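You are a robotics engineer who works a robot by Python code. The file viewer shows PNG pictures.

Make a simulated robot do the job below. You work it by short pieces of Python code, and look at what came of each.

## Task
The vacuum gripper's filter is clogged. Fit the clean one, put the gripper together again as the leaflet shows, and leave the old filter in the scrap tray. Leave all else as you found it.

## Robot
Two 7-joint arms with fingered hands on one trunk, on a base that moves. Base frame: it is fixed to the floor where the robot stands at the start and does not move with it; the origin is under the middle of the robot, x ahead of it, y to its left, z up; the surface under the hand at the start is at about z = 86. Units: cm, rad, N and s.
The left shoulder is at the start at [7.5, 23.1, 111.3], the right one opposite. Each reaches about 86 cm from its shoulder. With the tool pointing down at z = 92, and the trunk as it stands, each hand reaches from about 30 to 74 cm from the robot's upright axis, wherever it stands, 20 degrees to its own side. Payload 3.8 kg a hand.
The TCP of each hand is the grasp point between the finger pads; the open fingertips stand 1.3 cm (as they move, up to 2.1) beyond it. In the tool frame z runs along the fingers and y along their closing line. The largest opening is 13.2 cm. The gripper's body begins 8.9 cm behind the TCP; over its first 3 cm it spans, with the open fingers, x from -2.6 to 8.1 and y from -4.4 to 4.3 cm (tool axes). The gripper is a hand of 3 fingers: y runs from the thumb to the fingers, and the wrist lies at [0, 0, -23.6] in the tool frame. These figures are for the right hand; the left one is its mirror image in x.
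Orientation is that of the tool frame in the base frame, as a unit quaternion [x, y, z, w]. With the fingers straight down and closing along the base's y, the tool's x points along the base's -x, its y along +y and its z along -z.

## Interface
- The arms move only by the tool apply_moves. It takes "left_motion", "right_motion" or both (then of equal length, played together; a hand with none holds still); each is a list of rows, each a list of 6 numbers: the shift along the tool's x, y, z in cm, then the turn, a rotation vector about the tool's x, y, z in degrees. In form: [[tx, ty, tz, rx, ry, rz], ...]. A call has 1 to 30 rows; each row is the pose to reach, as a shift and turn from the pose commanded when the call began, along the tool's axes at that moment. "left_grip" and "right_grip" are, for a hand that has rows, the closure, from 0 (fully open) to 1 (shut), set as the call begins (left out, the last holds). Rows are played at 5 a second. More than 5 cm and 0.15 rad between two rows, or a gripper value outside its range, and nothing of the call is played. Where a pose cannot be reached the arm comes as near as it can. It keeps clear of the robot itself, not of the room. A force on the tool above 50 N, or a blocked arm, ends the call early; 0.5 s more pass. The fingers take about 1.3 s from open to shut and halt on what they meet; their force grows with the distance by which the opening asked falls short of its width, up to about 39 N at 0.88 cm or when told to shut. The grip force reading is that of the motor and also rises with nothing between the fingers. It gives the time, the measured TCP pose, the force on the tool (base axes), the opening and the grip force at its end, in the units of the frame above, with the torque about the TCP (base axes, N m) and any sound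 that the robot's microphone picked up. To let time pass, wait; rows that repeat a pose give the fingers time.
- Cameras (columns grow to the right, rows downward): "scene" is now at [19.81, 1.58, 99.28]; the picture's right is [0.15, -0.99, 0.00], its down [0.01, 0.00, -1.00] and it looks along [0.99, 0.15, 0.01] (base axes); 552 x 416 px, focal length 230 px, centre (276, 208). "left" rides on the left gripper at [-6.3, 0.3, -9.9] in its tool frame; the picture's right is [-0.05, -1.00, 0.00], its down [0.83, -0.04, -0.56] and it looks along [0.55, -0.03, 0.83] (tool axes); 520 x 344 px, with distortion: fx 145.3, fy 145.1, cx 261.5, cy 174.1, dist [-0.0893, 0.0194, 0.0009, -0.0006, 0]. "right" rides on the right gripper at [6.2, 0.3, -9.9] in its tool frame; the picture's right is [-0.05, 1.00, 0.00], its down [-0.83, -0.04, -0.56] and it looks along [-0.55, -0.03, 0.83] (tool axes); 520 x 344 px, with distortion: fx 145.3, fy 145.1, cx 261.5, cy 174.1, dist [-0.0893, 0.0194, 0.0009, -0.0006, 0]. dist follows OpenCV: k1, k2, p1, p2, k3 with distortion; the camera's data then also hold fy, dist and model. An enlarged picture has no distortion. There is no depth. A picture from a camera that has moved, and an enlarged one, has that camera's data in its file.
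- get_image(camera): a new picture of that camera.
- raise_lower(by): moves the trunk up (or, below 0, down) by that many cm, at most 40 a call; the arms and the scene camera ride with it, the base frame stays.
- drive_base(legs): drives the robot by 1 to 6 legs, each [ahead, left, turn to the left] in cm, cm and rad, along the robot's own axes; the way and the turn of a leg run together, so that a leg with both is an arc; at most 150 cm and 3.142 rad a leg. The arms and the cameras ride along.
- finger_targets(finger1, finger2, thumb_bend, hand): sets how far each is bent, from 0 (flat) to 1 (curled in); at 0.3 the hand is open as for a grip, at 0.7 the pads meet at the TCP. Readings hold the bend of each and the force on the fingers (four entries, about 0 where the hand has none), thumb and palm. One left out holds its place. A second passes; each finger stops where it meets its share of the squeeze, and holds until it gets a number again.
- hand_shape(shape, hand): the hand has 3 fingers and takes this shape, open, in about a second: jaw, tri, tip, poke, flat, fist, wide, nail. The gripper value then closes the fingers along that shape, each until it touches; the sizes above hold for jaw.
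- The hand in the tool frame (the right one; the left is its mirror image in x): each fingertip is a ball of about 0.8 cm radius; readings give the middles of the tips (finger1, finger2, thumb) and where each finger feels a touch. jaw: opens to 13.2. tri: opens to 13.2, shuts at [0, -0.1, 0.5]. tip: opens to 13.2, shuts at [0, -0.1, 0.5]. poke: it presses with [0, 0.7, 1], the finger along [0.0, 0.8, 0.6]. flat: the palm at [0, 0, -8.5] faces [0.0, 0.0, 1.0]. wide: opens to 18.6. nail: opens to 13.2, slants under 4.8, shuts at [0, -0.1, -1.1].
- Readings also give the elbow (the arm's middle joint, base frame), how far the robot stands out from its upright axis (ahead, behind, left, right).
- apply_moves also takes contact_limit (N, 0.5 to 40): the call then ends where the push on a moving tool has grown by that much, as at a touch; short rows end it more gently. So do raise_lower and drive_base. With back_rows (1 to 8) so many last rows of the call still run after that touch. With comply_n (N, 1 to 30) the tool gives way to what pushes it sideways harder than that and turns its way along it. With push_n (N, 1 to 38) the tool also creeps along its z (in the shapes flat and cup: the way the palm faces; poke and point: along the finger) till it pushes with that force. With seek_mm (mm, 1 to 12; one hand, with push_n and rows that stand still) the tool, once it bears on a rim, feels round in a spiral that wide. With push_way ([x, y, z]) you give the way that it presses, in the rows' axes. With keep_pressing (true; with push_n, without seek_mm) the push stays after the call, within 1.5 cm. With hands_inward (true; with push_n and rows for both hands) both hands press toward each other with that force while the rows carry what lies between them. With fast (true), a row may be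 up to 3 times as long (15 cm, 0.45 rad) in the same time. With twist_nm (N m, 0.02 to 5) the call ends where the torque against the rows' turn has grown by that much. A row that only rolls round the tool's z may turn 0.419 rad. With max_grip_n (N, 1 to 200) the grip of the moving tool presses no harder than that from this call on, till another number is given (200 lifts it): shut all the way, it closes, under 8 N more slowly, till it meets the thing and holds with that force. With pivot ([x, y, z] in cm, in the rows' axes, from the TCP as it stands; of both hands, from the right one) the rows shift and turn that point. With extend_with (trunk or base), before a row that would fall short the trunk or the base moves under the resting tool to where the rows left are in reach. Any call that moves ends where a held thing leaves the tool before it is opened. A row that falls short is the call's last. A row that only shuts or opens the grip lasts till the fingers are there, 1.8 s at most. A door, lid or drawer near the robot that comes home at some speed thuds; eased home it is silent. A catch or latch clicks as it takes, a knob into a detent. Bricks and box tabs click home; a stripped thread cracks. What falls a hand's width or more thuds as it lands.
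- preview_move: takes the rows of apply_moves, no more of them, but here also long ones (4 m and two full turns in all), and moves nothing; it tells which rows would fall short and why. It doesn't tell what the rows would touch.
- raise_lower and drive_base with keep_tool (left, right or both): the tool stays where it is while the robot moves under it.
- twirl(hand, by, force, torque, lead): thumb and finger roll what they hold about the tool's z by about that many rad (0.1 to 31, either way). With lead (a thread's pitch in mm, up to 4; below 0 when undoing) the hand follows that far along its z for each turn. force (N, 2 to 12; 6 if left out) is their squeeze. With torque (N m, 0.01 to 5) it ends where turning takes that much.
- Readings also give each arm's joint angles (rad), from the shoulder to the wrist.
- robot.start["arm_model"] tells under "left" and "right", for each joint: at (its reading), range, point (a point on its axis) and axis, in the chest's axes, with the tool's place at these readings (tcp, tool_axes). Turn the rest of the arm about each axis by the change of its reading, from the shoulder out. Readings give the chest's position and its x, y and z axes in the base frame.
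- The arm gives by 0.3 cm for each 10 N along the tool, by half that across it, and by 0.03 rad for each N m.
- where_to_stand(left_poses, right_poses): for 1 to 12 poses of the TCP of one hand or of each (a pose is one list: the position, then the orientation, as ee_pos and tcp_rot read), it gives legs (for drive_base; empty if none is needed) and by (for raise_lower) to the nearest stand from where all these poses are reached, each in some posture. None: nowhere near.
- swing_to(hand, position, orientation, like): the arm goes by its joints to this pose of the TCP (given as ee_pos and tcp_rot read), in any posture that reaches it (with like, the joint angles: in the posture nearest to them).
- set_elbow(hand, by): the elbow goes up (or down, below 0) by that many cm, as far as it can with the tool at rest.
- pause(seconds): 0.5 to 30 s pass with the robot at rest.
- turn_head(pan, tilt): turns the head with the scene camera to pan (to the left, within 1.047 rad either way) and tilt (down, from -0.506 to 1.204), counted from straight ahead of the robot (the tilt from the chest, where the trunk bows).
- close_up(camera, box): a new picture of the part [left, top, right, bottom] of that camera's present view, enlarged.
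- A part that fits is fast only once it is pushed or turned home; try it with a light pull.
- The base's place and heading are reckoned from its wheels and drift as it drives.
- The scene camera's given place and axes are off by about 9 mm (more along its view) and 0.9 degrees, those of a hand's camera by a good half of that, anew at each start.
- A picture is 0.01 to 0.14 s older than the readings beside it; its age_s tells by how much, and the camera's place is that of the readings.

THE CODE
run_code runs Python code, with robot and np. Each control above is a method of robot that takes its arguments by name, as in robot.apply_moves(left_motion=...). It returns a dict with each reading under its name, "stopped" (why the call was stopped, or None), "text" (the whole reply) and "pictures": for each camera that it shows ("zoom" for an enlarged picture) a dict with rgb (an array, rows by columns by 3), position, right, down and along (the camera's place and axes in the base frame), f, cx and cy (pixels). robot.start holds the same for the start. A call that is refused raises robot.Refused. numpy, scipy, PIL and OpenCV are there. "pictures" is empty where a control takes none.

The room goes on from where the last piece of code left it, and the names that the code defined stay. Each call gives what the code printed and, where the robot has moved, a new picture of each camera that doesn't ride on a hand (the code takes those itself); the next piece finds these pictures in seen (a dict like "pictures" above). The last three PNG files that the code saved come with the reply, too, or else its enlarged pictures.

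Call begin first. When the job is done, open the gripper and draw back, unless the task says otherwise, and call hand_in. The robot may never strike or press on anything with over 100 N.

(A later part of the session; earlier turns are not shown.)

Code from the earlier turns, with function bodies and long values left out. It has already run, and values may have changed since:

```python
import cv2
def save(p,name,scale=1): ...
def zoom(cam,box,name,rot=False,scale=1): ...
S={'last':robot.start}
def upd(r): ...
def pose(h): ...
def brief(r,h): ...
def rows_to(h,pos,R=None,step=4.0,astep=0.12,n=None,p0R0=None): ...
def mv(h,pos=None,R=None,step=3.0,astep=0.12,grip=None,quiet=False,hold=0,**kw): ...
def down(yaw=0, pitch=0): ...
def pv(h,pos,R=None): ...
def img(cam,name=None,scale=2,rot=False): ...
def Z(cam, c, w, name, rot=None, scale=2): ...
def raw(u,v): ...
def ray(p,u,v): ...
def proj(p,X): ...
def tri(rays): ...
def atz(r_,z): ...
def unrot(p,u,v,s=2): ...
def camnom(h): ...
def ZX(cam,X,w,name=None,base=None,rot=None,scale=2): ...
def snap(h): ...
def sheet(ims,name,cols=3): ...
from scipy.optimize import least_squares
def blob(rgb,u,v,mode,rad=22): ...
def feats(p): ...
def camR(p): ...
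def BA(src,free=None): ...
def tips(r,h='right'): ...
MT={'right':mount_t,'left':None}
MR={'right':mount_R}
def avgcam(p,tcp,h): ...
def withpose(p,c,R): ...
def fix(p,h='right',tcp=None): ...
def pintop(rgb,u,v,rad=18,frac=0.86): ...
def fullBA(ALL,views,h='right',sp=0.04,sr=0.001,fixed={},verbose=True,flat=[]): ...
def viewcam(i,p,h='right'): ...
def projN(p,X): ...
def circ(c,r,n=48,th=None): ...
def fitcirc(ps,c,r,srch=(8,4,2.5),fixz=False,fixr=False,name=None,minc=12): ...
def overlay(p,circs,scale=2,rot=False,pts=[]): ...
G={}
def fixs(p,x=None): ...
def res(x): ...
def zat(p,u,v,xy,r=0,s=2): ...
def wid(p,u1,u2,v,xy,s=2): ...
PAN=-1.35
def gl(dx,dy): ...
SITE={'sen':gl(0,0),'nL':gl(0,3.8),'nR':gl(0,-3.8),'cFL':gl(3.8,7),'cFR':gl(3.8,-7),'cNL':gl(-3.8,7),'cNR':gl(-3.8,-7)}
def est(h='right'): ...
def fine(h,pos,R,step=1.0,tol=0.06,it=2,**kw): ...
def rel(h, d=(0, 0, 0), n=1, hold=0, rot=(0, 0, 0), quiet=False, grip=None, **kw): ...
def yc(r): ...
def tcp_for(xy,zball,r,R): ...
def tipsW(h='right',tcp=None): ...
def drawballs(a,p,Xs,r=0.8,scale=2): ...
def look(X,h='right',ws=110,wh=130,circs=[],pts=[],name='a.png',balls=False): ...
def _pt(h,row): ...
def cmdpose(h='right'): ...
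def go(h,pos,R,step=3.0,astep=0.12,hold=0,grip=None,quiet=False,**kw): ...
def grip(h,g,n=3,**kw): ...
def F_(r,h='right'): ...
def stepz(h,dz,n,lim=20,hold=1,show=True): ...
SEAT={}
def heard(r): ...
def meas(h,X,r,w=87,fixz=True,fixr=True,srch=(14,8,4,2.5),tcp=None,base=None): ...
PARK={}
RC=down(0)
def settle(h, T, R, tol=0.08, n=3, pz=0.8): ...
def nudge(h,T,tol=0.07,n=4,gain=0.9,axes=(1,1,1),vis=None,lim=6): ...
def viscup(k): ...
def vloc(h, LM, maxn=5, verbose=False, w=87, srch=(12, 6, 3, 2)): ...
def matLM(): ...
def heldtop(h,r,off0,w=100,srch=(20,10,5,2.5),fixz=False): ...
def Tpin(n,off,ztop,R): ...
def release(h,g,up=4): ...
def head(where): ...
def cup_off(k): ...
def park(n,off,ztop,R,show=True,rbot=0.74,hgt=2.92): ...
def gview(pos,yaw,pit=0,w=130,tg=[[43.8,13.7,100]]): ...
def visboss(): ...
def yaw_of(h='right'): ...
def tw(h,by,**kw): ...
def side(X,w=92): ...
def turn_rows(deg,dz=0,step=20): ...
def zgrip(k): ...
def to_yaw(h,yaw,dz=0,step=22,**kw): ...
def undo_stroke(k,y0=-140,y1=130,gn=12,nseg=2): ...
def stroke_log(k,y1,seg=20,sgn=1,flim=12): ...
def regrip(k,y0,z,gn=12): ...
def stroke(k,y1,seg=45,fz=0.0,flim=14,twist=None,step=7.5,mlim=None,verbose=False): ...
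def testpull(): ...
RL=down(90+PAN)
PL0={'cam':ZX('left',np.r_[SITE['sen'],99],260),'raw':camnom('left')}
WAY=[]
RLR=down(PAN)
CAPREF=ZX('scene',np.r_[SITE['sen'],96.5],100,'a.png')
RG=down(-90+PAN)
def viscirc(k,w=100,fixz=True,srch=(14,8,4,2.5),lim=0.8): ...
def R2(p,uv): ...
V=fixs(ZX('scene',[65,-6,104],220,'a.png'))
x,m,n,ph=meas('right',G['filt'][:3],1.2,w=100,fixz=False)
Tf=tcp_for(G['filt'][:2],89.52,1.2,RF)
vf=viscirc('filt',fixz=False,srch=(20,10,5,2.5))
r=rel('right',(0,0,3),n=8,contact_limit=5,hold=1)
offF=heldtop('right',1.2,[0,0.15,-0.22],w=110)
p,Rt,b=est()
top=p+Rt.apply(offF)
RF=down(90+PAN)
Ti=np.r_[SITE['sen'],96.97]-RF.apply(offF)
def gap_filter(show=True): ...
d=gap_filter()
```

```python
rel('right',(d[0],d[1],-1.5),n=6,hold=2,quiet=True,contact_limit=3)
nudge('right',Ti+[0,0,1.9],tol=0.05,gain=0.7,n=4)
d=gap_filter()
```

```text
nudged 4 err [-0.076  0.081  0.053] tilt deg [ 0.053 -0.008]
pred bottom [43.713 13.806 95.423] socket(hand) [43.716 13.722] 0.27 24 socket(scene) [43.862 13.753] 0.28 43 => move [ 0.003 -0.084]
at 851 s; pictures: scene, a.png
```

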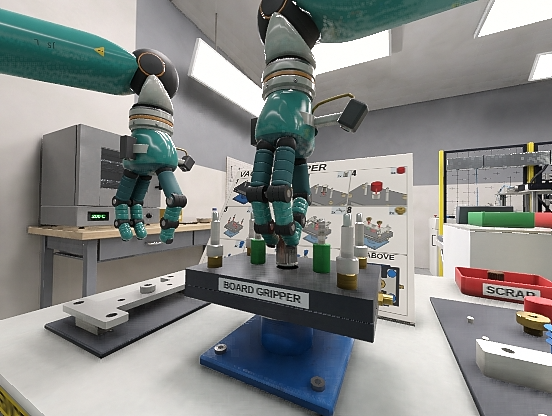

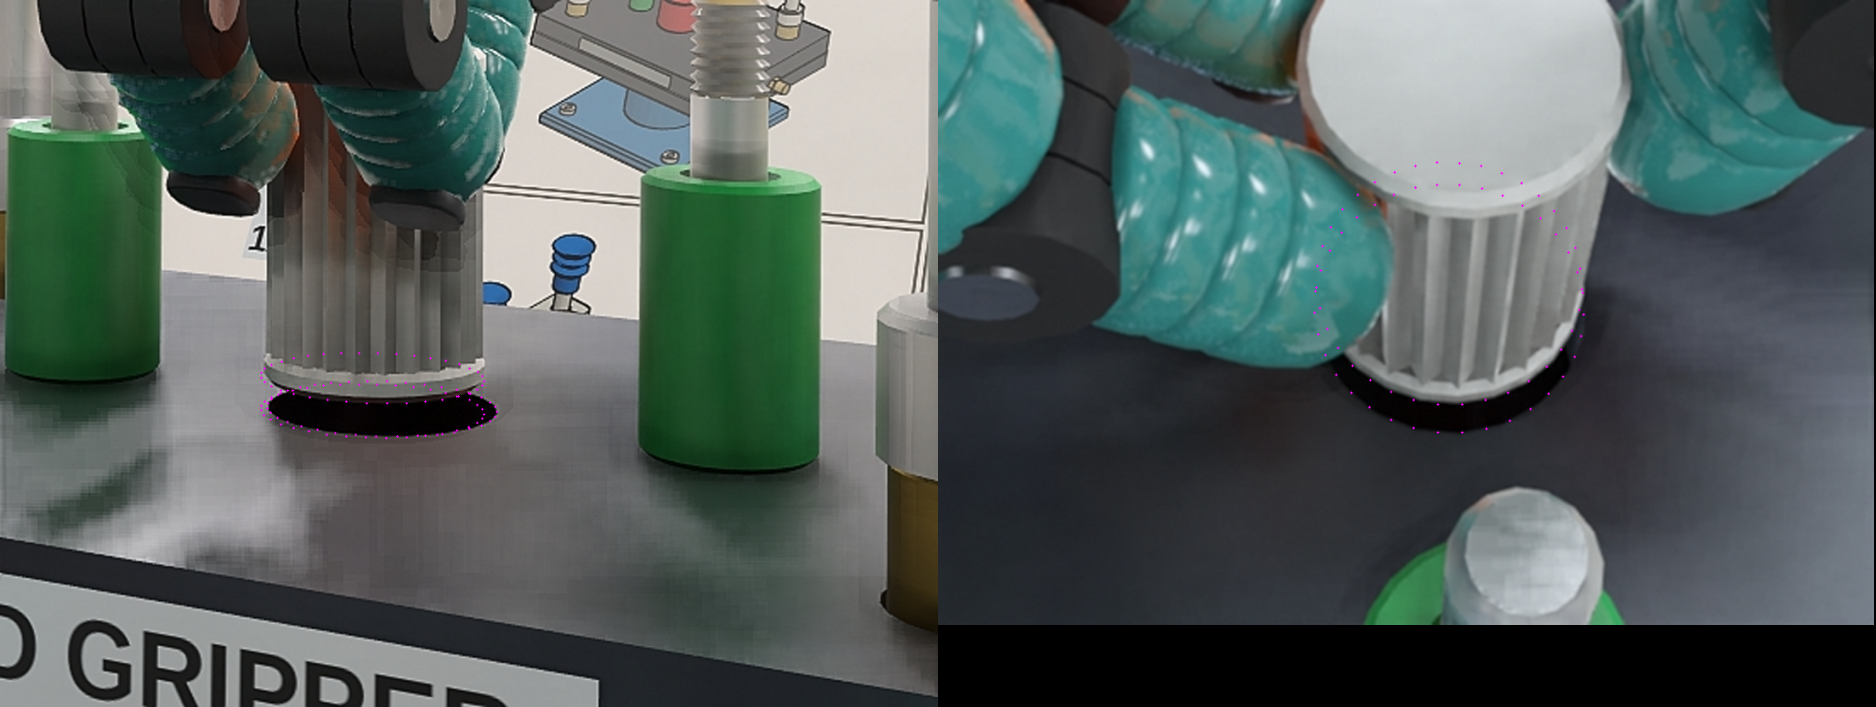

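```python
rel('right',(0.0,-0.07,-0.1),hold=2,quiet=True,contact_limit=3)
r=rel('right',(0,0,-2.0),n=16,contact_limit=3.5)
r=upd(robot.pause(seconds=0.6)); print(F_(r),est()[0]-Ti)
ps,ph=look(np.r_[SITE['sen'],96],ws=92,wh=130,circs=[G['old']])
```

```text
right t 855.2 stop: stopped in row 16 (right hand): the force on the tool changed by as much as was asked; the commanded pose now lies on the row's line, as far along as the tool got | ee_pos=[43.76, 13.65, 96.57] tcp_rot=[-0.699, 0.715, 0.0, 0.001] ft_force=[0.6, 1.3, 1.6] moment=[0.03, 0.0, 0.0] opening=1.68 grip_force=10.0
   > right joints allow a turn about the tool's z of: [5.061, -1.396] / stopped in row 16 (right hand): the force on the tool changed by as much as was asked; the commanded pose now lies on the row's line, as far along as the tool got
[-0.02  0.12  1.02] [-0.122 -0.042 -0.022]
at 856 s; pictures: scene, a.png
```

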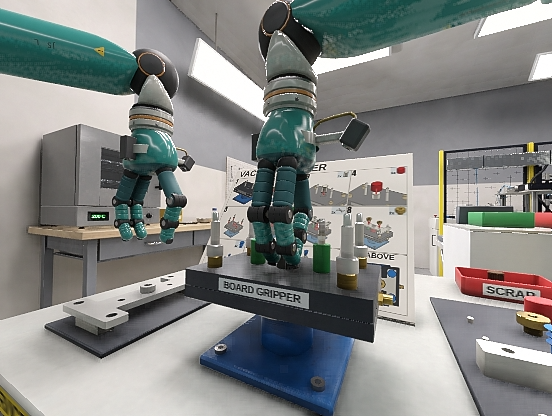

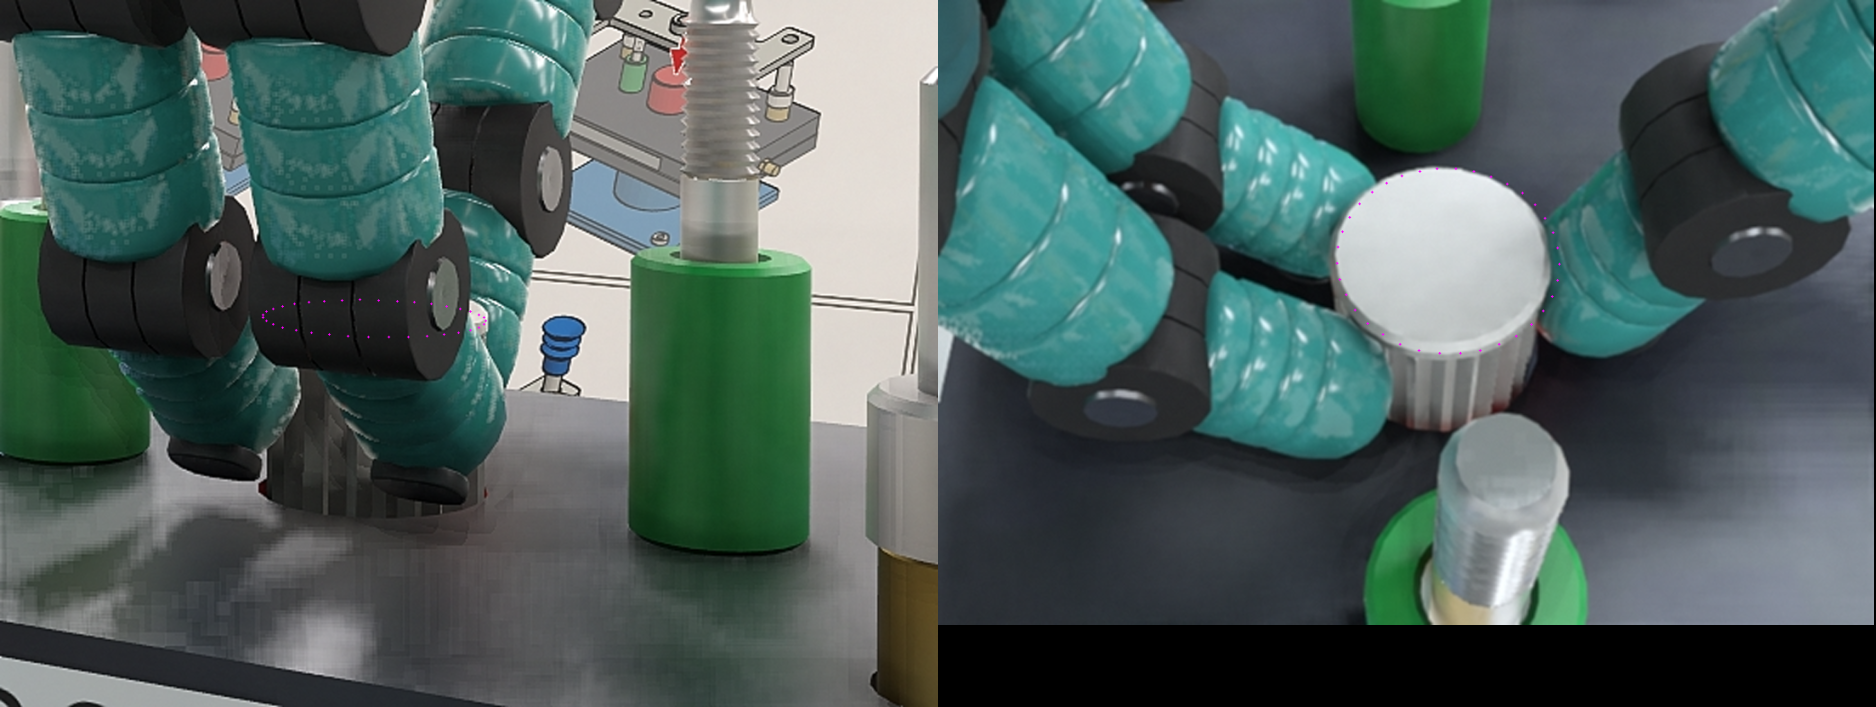

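```python
release('right',0.69,up=6)
x,m,n,ph=meas('right',G['old'][:3],1.2,w=100,fixz=False); print('new filter top',x,m,'old',G['old'])
NEWREF=ZX('scene',np.r_[SITE['sen'],96.5],100,'b.png')
rel('right',(0,0,4),n=3,quiet=True)
go('right',[54,-12,106],down(30),quiet=True,grip=0.62); head('m')
go('right',[64.7,-15.5,97],RC,quiet=True,hold=1)
ph=fix(ZX('right',np.r_[64.7,-15.45,89.3],100),'right',pose('right')); ev=vloc('right',matLM())
x,m,n=fitcirc([ph],[64.7,-15.45,89.38],1.59,srch=(20,10,5,2.5),fixz=True,fixr=False); print(x,m,ev); G['capP']=np.r_[x[:2]-ev[:2],89.38,x[3]]
Tk=tcp_for(G['capP'][:2],88.5,1.64,RC); print(Tk)
go('right',Tk+[0,0,2.4],RC,step=1,quiet=True,hold=1,contact_limit=4)
nudge('right',Tk+[0,0,2.4],axes=(1,1,0),tol=0.1)
r=rel('right',(0,0,Tk[2]-est()[0][2]),n=6,hold=1,contact_limit=4,quiet=True); assert not r['stopped']
nudge('right',Tk,tol=0.08,gain=0.8)
r=grip('right',1.0,max_grip_n=12)
r=rel('right',(0,0,3),n=6,contact_limit=5,hold=1)
offK=heldtop('right',1.59,[0,0.1,-0.45],w=120)
p,Rt,b=est(); top=p+Rt.apply(offK)
ps,ph=look(top-[0,0,1.5],ws=92,wh=130,circs=[np.r_[top,1.59],np.r_[top-[0,0,2.68],1.62]])
```

```text
released, opening 4.02 None []
new filter top [43.713 13.601 97.041  1.2  ] 0.23500814771007414 old [43.78  13.72  96.934  1.2  ]
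[ 64.872 -15.442  89.38    1.597] 0.46732691839761287 [0.    0.061 0.078]
[ 64.872 -15.599  88.97 ]
  nudged 1 err [-0.031  0.003  0.012] tilt deg [ 0.018 -0.248]
  nudged 2 err [0.025 0.023 0.078] tilt deg [ 0.027 -0.247]
right t 874.4 stop: None | ee_pos=[64.95, -15.58, 89.01] tcp_rot=[0.0, 1.0, -0.002, 0.0] ft_force=[0.3, 0.2, 0.9] moment=[0.06, -0.03, 0.02] opening=2.4 grip_force=11.8
   > right joints allow a turn about the tool's z of: [4.014, -1.92]
   tips [[1.18, 2.08, 0.54], [-1.22, 1.93, 0.56], [-0.07, -1.92, 0.39]] ff [6.4, 5.6, 0.0, 0.1, 11.7, 0.1]
right t 876.0 stop: None | ee_pos=[64.67, -15.56, 92.11] tcp_rot=[0.0, 1.0, 0.0, 0.001] ft_force=[0.3, -0.2, -1.4] moment=[0.01, -0.02, -0.01] opening=2.4 grip_force=12.0
   > right joints allow a turn about the tool's z of: [4.014, -1.92]
  held top in tool [-0.046  0.226 -0.289] 0.44 47
at 876 s; pictures: scene, b.png, a.png
```

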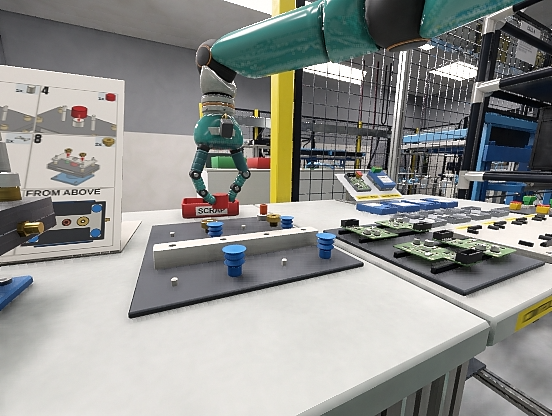

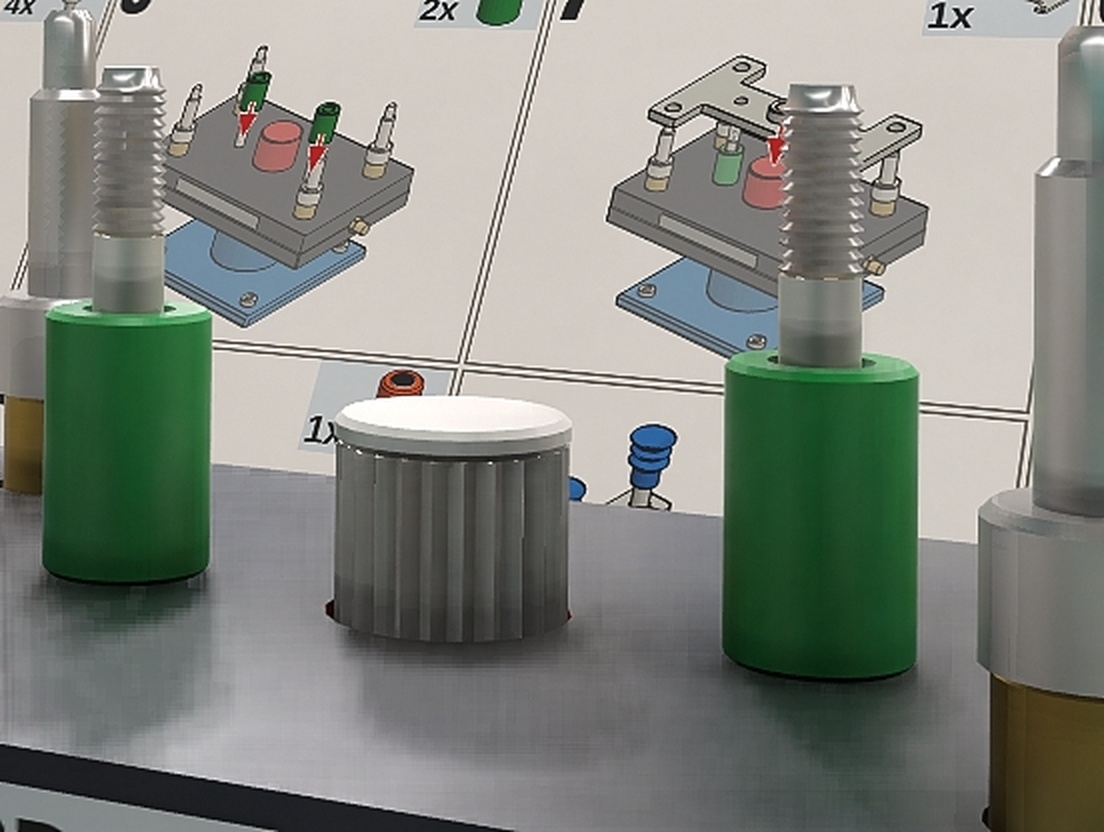

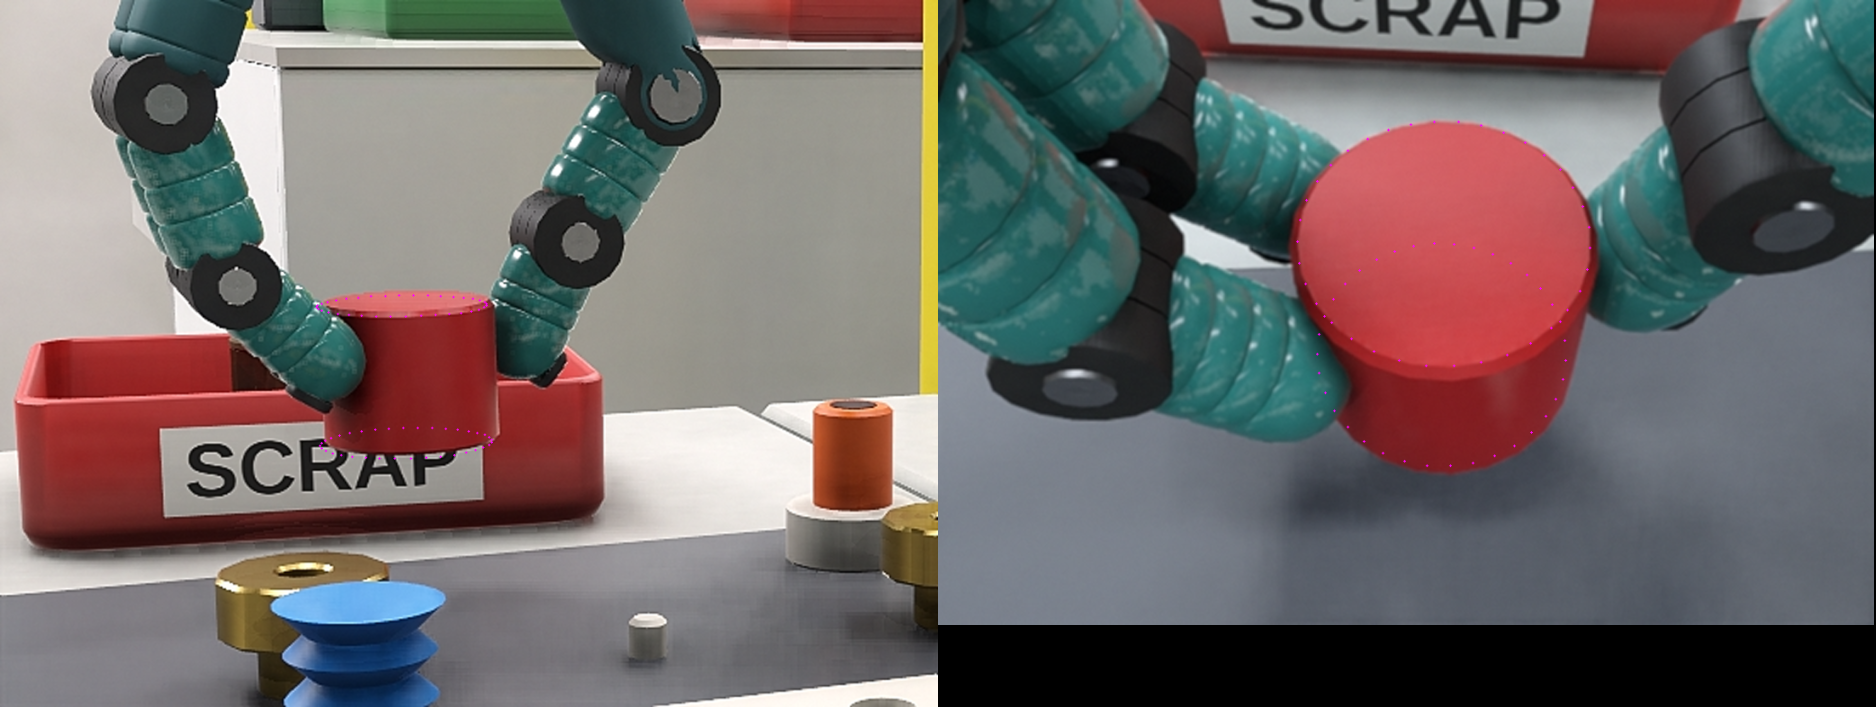

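```python
go('right',[62,-14,100],RC,quiet=True)
go('right',[52,-8,107],down(-45),quiet=True); head('g')
Ti=np.r_[SITE['sen'],97.77]-RG.apply(offK); print(Ti)
go('right',np.r_[Ti[:2],107],RG,quiet=True)
go('right',Ti+[0,0,4],RG,step=1,quiet=True,hold=1,contact_limit=3)
GLM={'spL':G['spL'],'spR':G['spR'],'studL':G['studL'],'studR':G['studR']}
nudge('right',Ti+[0,0,4],tol=0.08,gain=0.7,axes=(1,1,0))
rel('right',(0,0,Ti[2]+2.35-est()[0][2]),n=5,hold=2,quiet=True,contact_limit=3)
nudge('right',Ti+[0,0,2.35],tol=0.06,gain=0.7,axes=(1,1,0))
print(vloc('right',GLM,verbose=True))
p,Rt,b=est(); top=p+Rt.apply(offK)
ps,ph=look(np.r_[SITE['sen'],97.5],ws=92,wh=130,circs=[np.r_[top,1.59],np.r_[top-[0,0,2.68],1.62],G['old']])
```

```text
[43.565 13.776 97.481]
  nudged 1 err [ 0.035  0.023 -0.082] tilt deg [-0.056  0.387]
  nudged 4 err [-0.046  0.135  0.118] tilt deg [-0.059  0.342]
    studL [-0.023 -0.08 ] 0.63 27
    spL [ 0.062 -0.006] 0.26 41
    studR [ 0.065 -0.028] 0.51 48
    spR [0.048 0.013] 0.27 29
  vloc ['spL', 'studR'] [ 0.062 -0.004  0.019]
[ 0.062 -0.004  0.019]
at 891 s; pictures: scene, a.png
```

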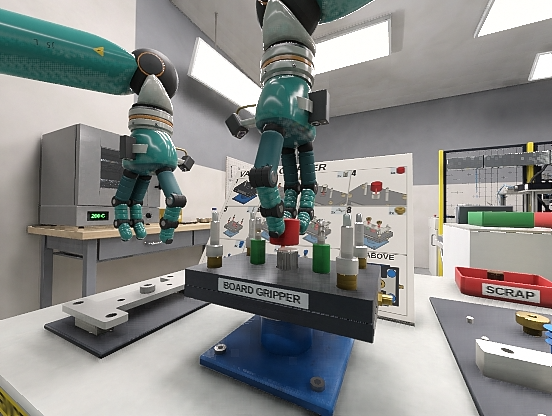

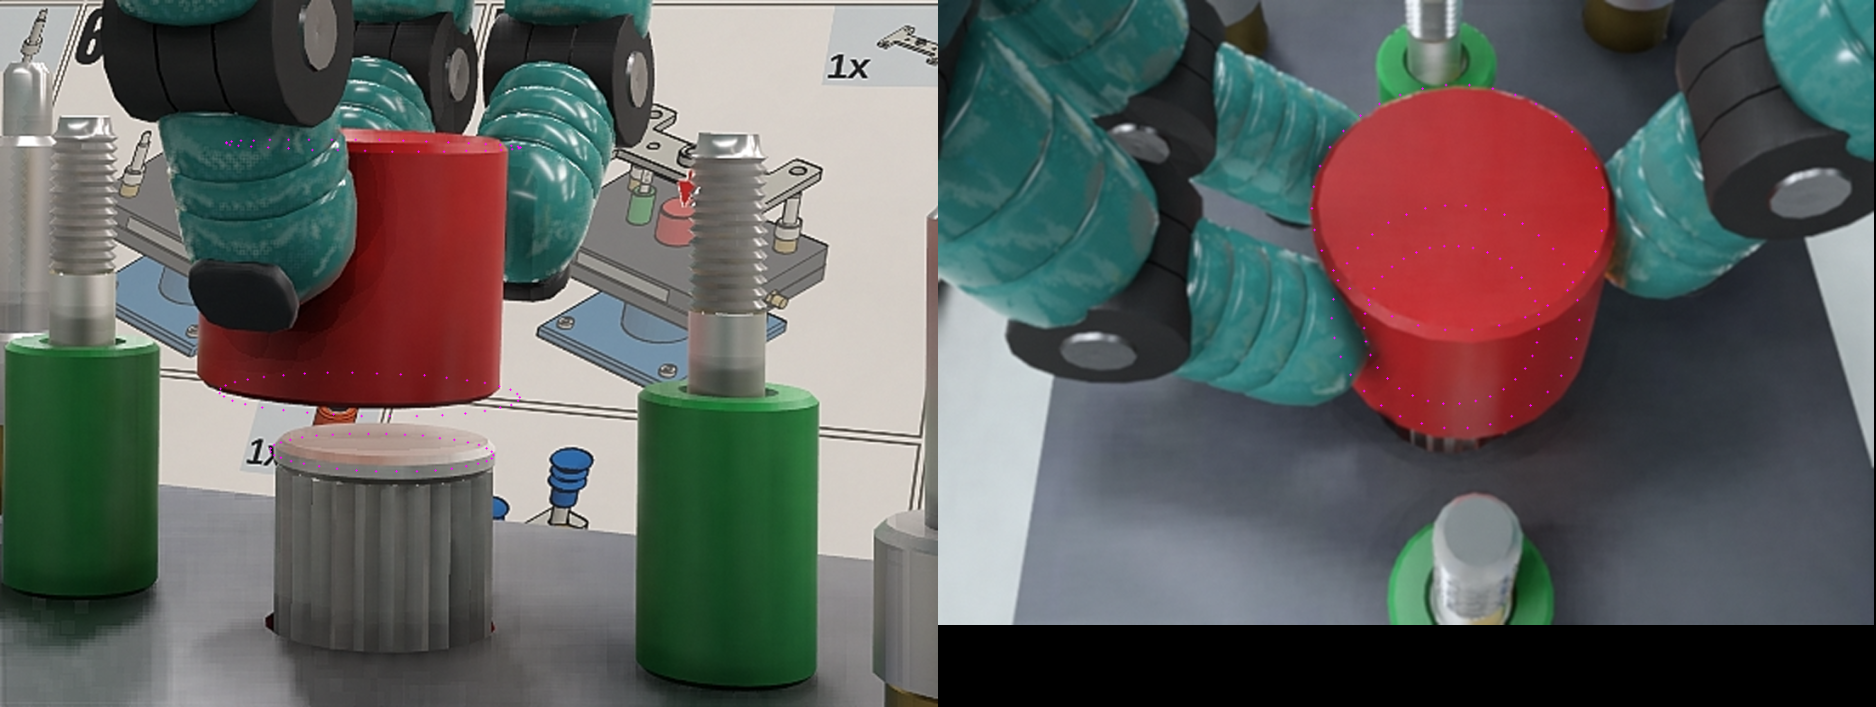

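```python
rel('right',(0.1,-0.33,-0.1),n=2,hold=3,quiet=True,contact_limit=3)
print(est()[0]-Ti, vloc('right',GLM))
p,Rt,b=est(); top=p+Rt.apply(offK)
ps,ph=look(np.r_[SITE['sen'],97.5],ws=92,wh=130,circs=[np.r_[top,1.59],np.r_[top-[0,0,2.68],1.62],G['old']])
```

```text
[ 0.009 -0.219  2.308] [-0.013  0.024 -0.003]
at 892 s; pictures: scene, a.png
```

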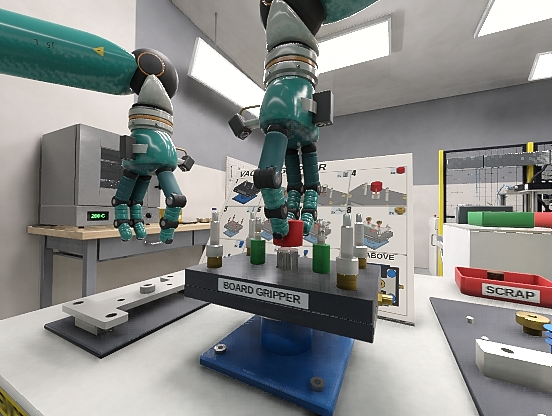

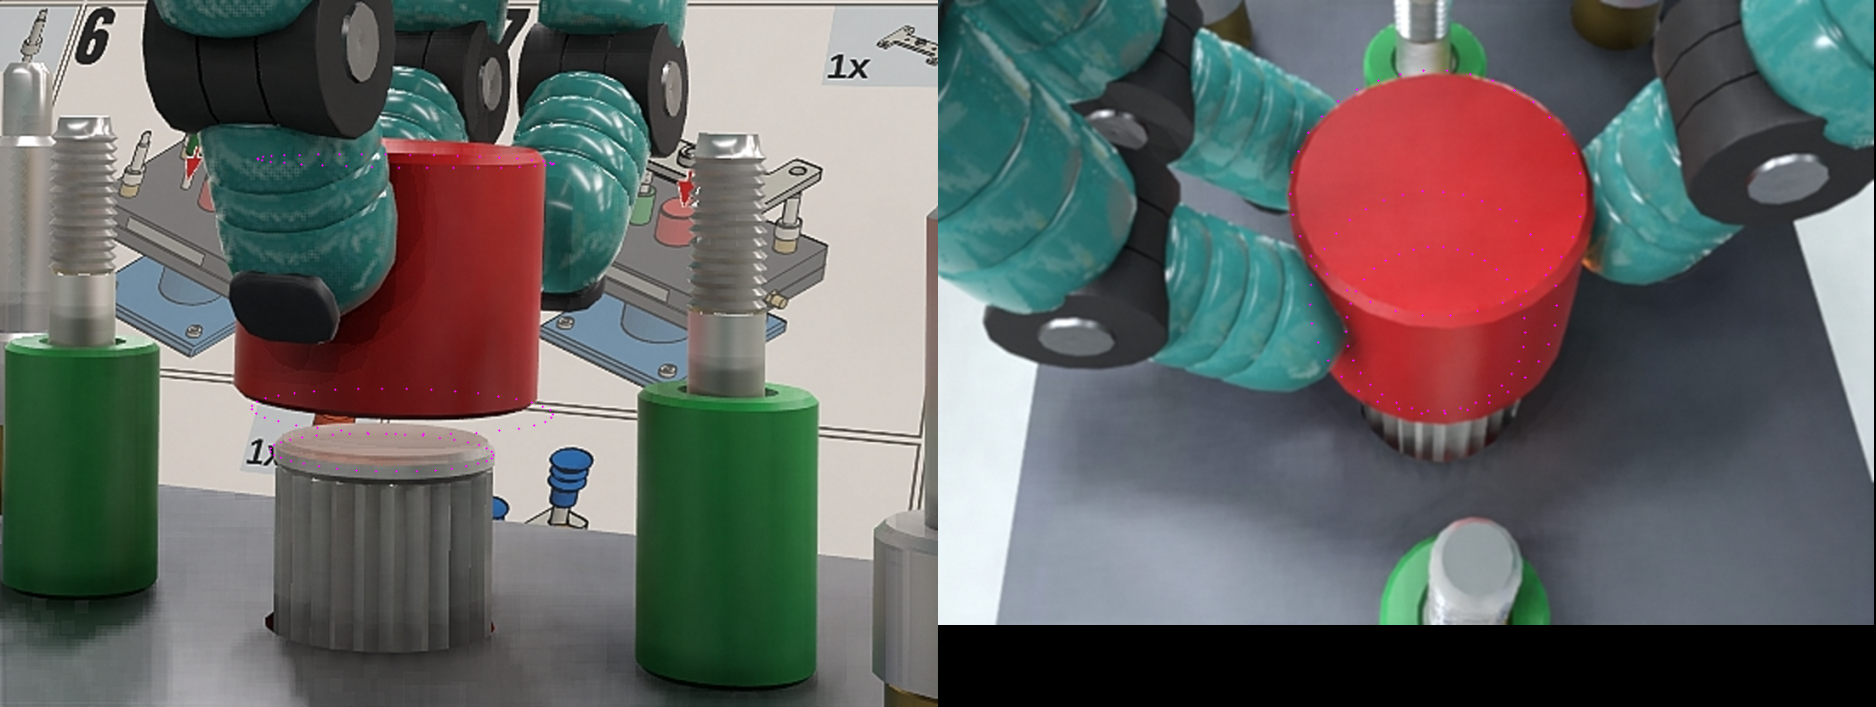

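```python
r=rel('right',(0,0,-2.8),n=20,contact_limit=3.5)
r=upd(robot.pause(seconds=0.6)); print(F_(r),est()[0]-Ti)
ps,ph=look(np.r_[SITE['sen'],96.3],ws=92,wh=130,circs=[G['cap']])
```

```text
right t 896.9 stop: stopped in row 20 (right hand): the force on the tool changed by as much as was asked; the commanded pose now lies on the row's line, as far along as the tool got | ee_pos=[43.55, 13.56, 97.36] tcp_rot=[0.716, 0.698, 0.002, -0.003] ft_force=[-0.1, -0.1, 0.5] moment=[0.03, 0.01, -0.02] opening=2.4 grip_force=10.8
   > right joints allow a turn about the tool's z of: [1.92, -4.538] / stopped in row 20 (right hand): the force on the tool changed by as much as was asked; the commanded pose now lies on the row's line, as far along as the tool got
[-0.06  0.    0.88] [ 0.037 -0.252 -0.139]
at 897 s; pictures: scene, a.png
```

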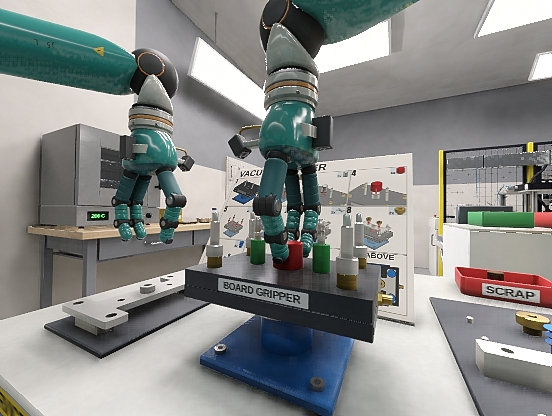

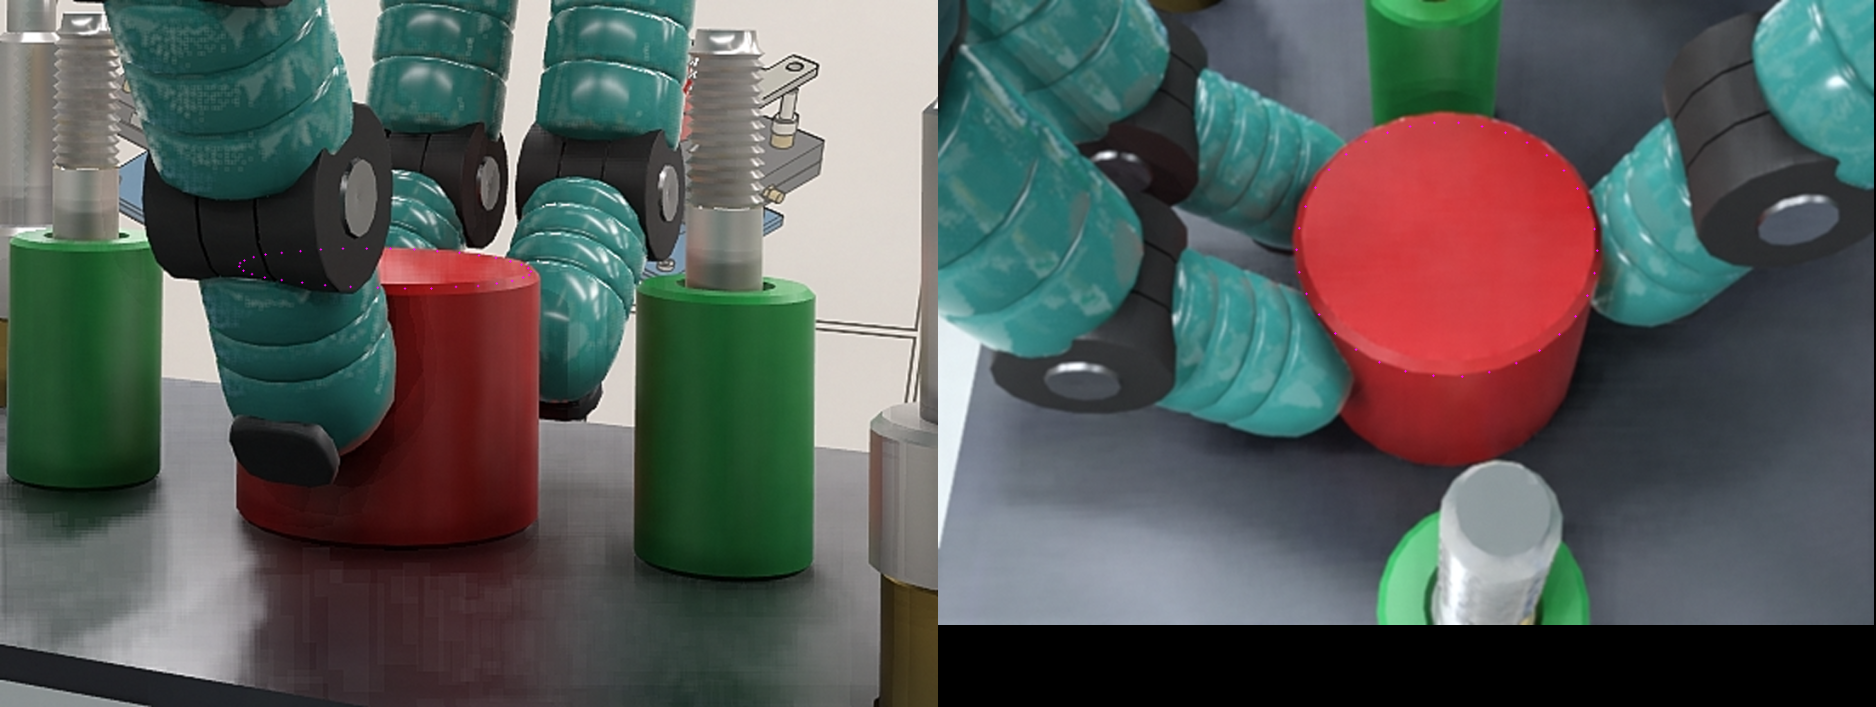

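```python
release('right',0.62,up=8)
A=np.asarray(ZX('scene',np.r_[SITE['sen'],96.5],100)['rgb']); sheet([cv2.resize(np.asarray(CAPREF['rgb']),None,fx=1.6,fy=1.6),cv2.resize(A,None,fx=1.6,fy=1.6)],'b.png',2)
go('right',[44,-2,107],down(0),quiet=True)
go('right',[44,-9,101],down(88),quiet=True,grip=0.1)
Tp=PARK['plate']['est'][0].copy(); print(Tp)
go('left',Tp+[0,0,2.5],RLR,step=1.2,quiet=True,hold=1,contact_limit=4)
nudge('left',Tp+[0,0,2.5],axes=(1,1,0),tol=0.1,gain=0.8)
r=rel('left',(0,0,Tp[2]-est('left')[0][2]),n=6,hold=1,contact_limit=4,quiet=True); assert not r['stopped']
nudge('left',Tp,tol=0.06,gain=0.7)
r=grip('left',1.0,max_grip_n=22)
r=upd(robot.pause(seconds=0.6)); print(r['left_touch'],F_(r,'left'))
r=rel('left',(0,0,3),n=8,hold=2,contact_limit=6)
def same(ref):
    # zoom with the same box as an earlier left picture
    return None
now=camnom('left')
a=np.asarray(PL0['raw']['rgb']).astype(float); b=np.asarray(now['rgb']).astype(float)
sheet([cv2.resize(x.astype(np.uint8)[60:344,130:400],None,fx=2.3,fy=2.3,interpolation=cv2.INTER_CUBIC) for x in (a,b,(a+b)/2)],'a.png',3)
```

```text
released, opening 4.93 None []
[43.412 36.222 88.767]
  nudged 0 err [ 0.006 -0.021 -0.151] tilt deg [0.089 0.221]
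  nudged 4 err [0.031 0.044 0.069] tilt deg [0.089 0.195]
left t 917.3 stop: None | ee_pos=[43.33, 36.19, 88.7] tcp_rot=[0.011, 1.0, 0.002, 0.001] ft_force=[0.4, -0.2, -0.5] moment=[0.0, 0.01, 0.02] opening=3.57 grip_force=22.4
   > left joints allow a turn about the tool's z of: [2.094, -3.84]
   tips [[-1.17, 2.61, 0.53], [1.21, 2.61, 0.54], [-0.03, -2.46, 0.3]] ff [10.3, 10.4, 0.0, 0.0, 21.0, 0.0]
[[-1.23, 2.12, 0.55], [1.18, 2.05, 0.56], [-0.04, -1.92, 0.34]] [-0.52 -0.02  0.04]
left t 920.2 stop: None | ee_pos=[43.43, 36.13, 91.86] tcp_rot=[0.011, 1.0, 0.002, 0.001] ft_force=[0.2, 0.1, -1.6] moment=[0.01, 0.0, 0.03] opening=3.57 grip_force=22.2
   > left joints allow a turn about the tool's z of: [2.094, -3.84]
at 920 s; pictures: scene, b.png, a.png
```

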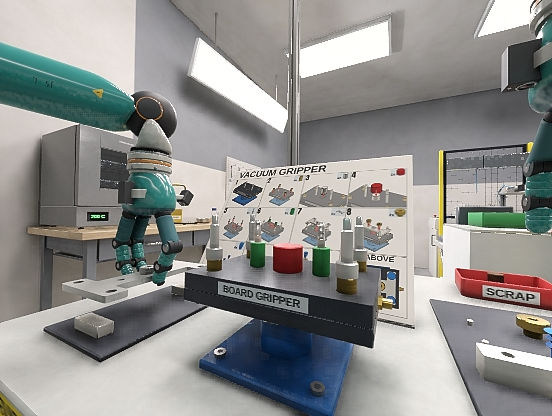

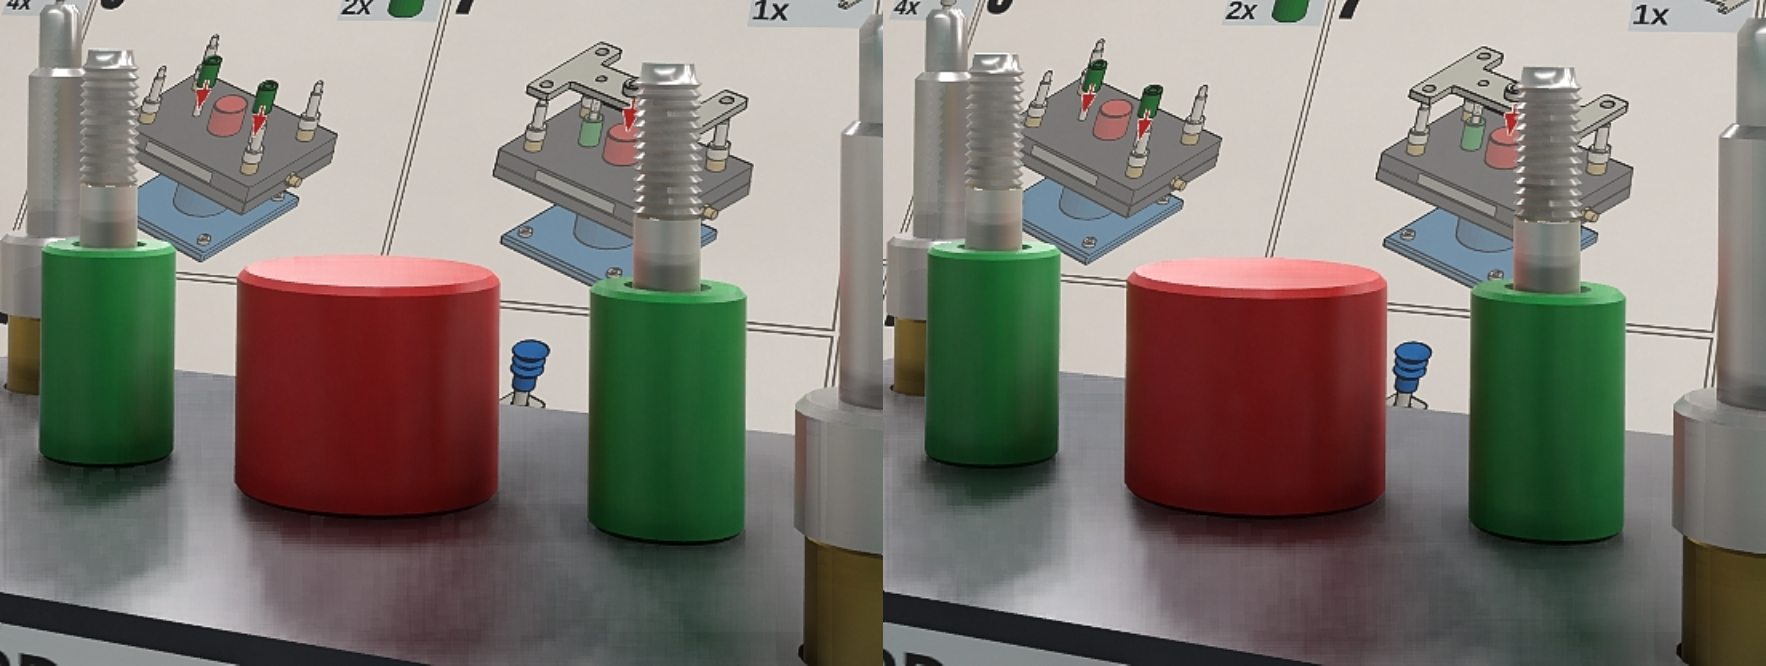

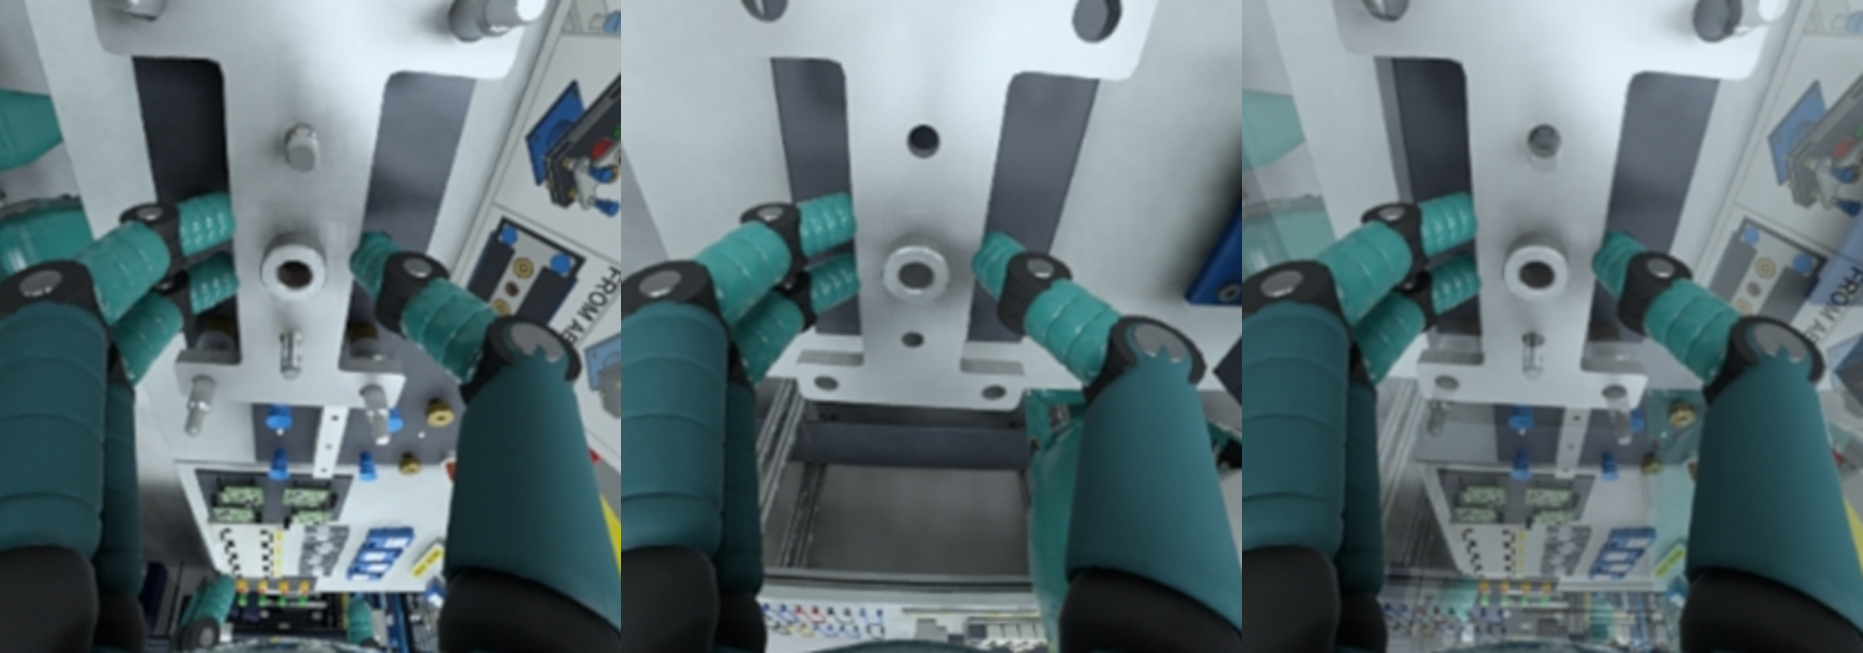

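```python
def toolcam(p,h='left'): return withpose(p,MT[h],MR[h])
def plate_in_tool(ps):
    out={}
    for nm,(x,y,r) in {'a':(7,3.8,.6),'b':(7,-3.8,.6),'c':(-7,3.8,.6),'d':(-7,-3.8,.6),'e':(3.8,0,.45),'f':(-3.8,0,.45)}.items():
        c=np.array([x-0.05,y+0.08,-0.12]); best=None
        for p in ps:
            q=toolcam(p); u,v=projN(q,c)
            if not(8<u<512 and 8<v<340): continue
            xx,m,n=fitcirc([q],c,r,srch=(9,5,3,2),fixz=True,fixr=True)
            if best is None or n>best[2]: best=(xx,m,n)
        if best: out[nm]=(np.array([x,y]),best[0][:2],round(best[1],2),best[2])
    return out
def rigid(o):
    ks=[k for k in o if o[k][3]>20]; A=np.array([o[k][0] for k in ks]); B=np.array([o[k][1] for k in ks])
    f=lambda x:(A@np.array([[np.cos(x[2]),np.sin(x[2])],[-np.sin(x[2]),np.cos(x[2])]])+x[:2]-B).ravel()
    s=least_squares(f,[0,0,0],loss='soft_l1',f_scale=0.05); return s.x
go('left',[43.5,36.1,104],RLR,step=2,quiet=True)
go('left',[43.5,36.1,105],RL,astep=0.07,quiet=True)
go('left',[43.8,13.7,105],RL,step=2,quiet=True)
go('left',np.r_[SEAT['plate']['est'][0][:2],102.6],RL,step=0.6,quiet=True,hold=2,contact_limit=3)
p,Rt,b=est('left'); now=ZX('left',np.r_[SITE['sen'],p[2]],260)
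o0=plate_in_tool([WAY[-1][2]]); o1=plate_in_tool([now])
for k in o1: print(k,o0.get(k),o1[k][1:], o1[k][1]-o0[k][1] if k in o0 else '')
print(rigid(o0),rigid(o1)); print(p,WAY[-1][0],np.degrees((Rt*SEAT['plate']['est'][1].inv()).as_rotvec()))
ps,ph=look(np.r_[SITE['sen'],100.5],h='left',ws=210,wh=260)
ZX('right',np.r_[43.8,9,101],130,'b.png')
```

```text
a (array([7. , 3.8]), array([7.499, 4.179]), 0.27, 48) (array([7.466, 4.174]), 0.46, 48) [-0.033 -0.005]
b (array([ 7. , -3.8]), array([ 7.584, -3.872]), 0.28, 48) (array([ 6.818, -3.459]), 0.69, 25) [-0.766  0.413]
e (array([3.8, 0. ]), array([4.142, 0.149]), 0.12, 48) (array([4.19, 0.15]), 0.13, 48) [0.048 0.   ]
f (array([-3.8,  0. ]), array([-3.926,  0.11 ]), 0.58, 46) (array([-3.908,  0.109]), 0.69, 47) [ 0.018 -0.001]
[0.42  0.129 0.005] [0.141 0.195 0.016]
[ 43.847  13.641 102.495] [ 43.65   13.675 102.547] [-0.141  0.163 -0.174]
at 931 s; pictures: scene, a.png, b.png
```

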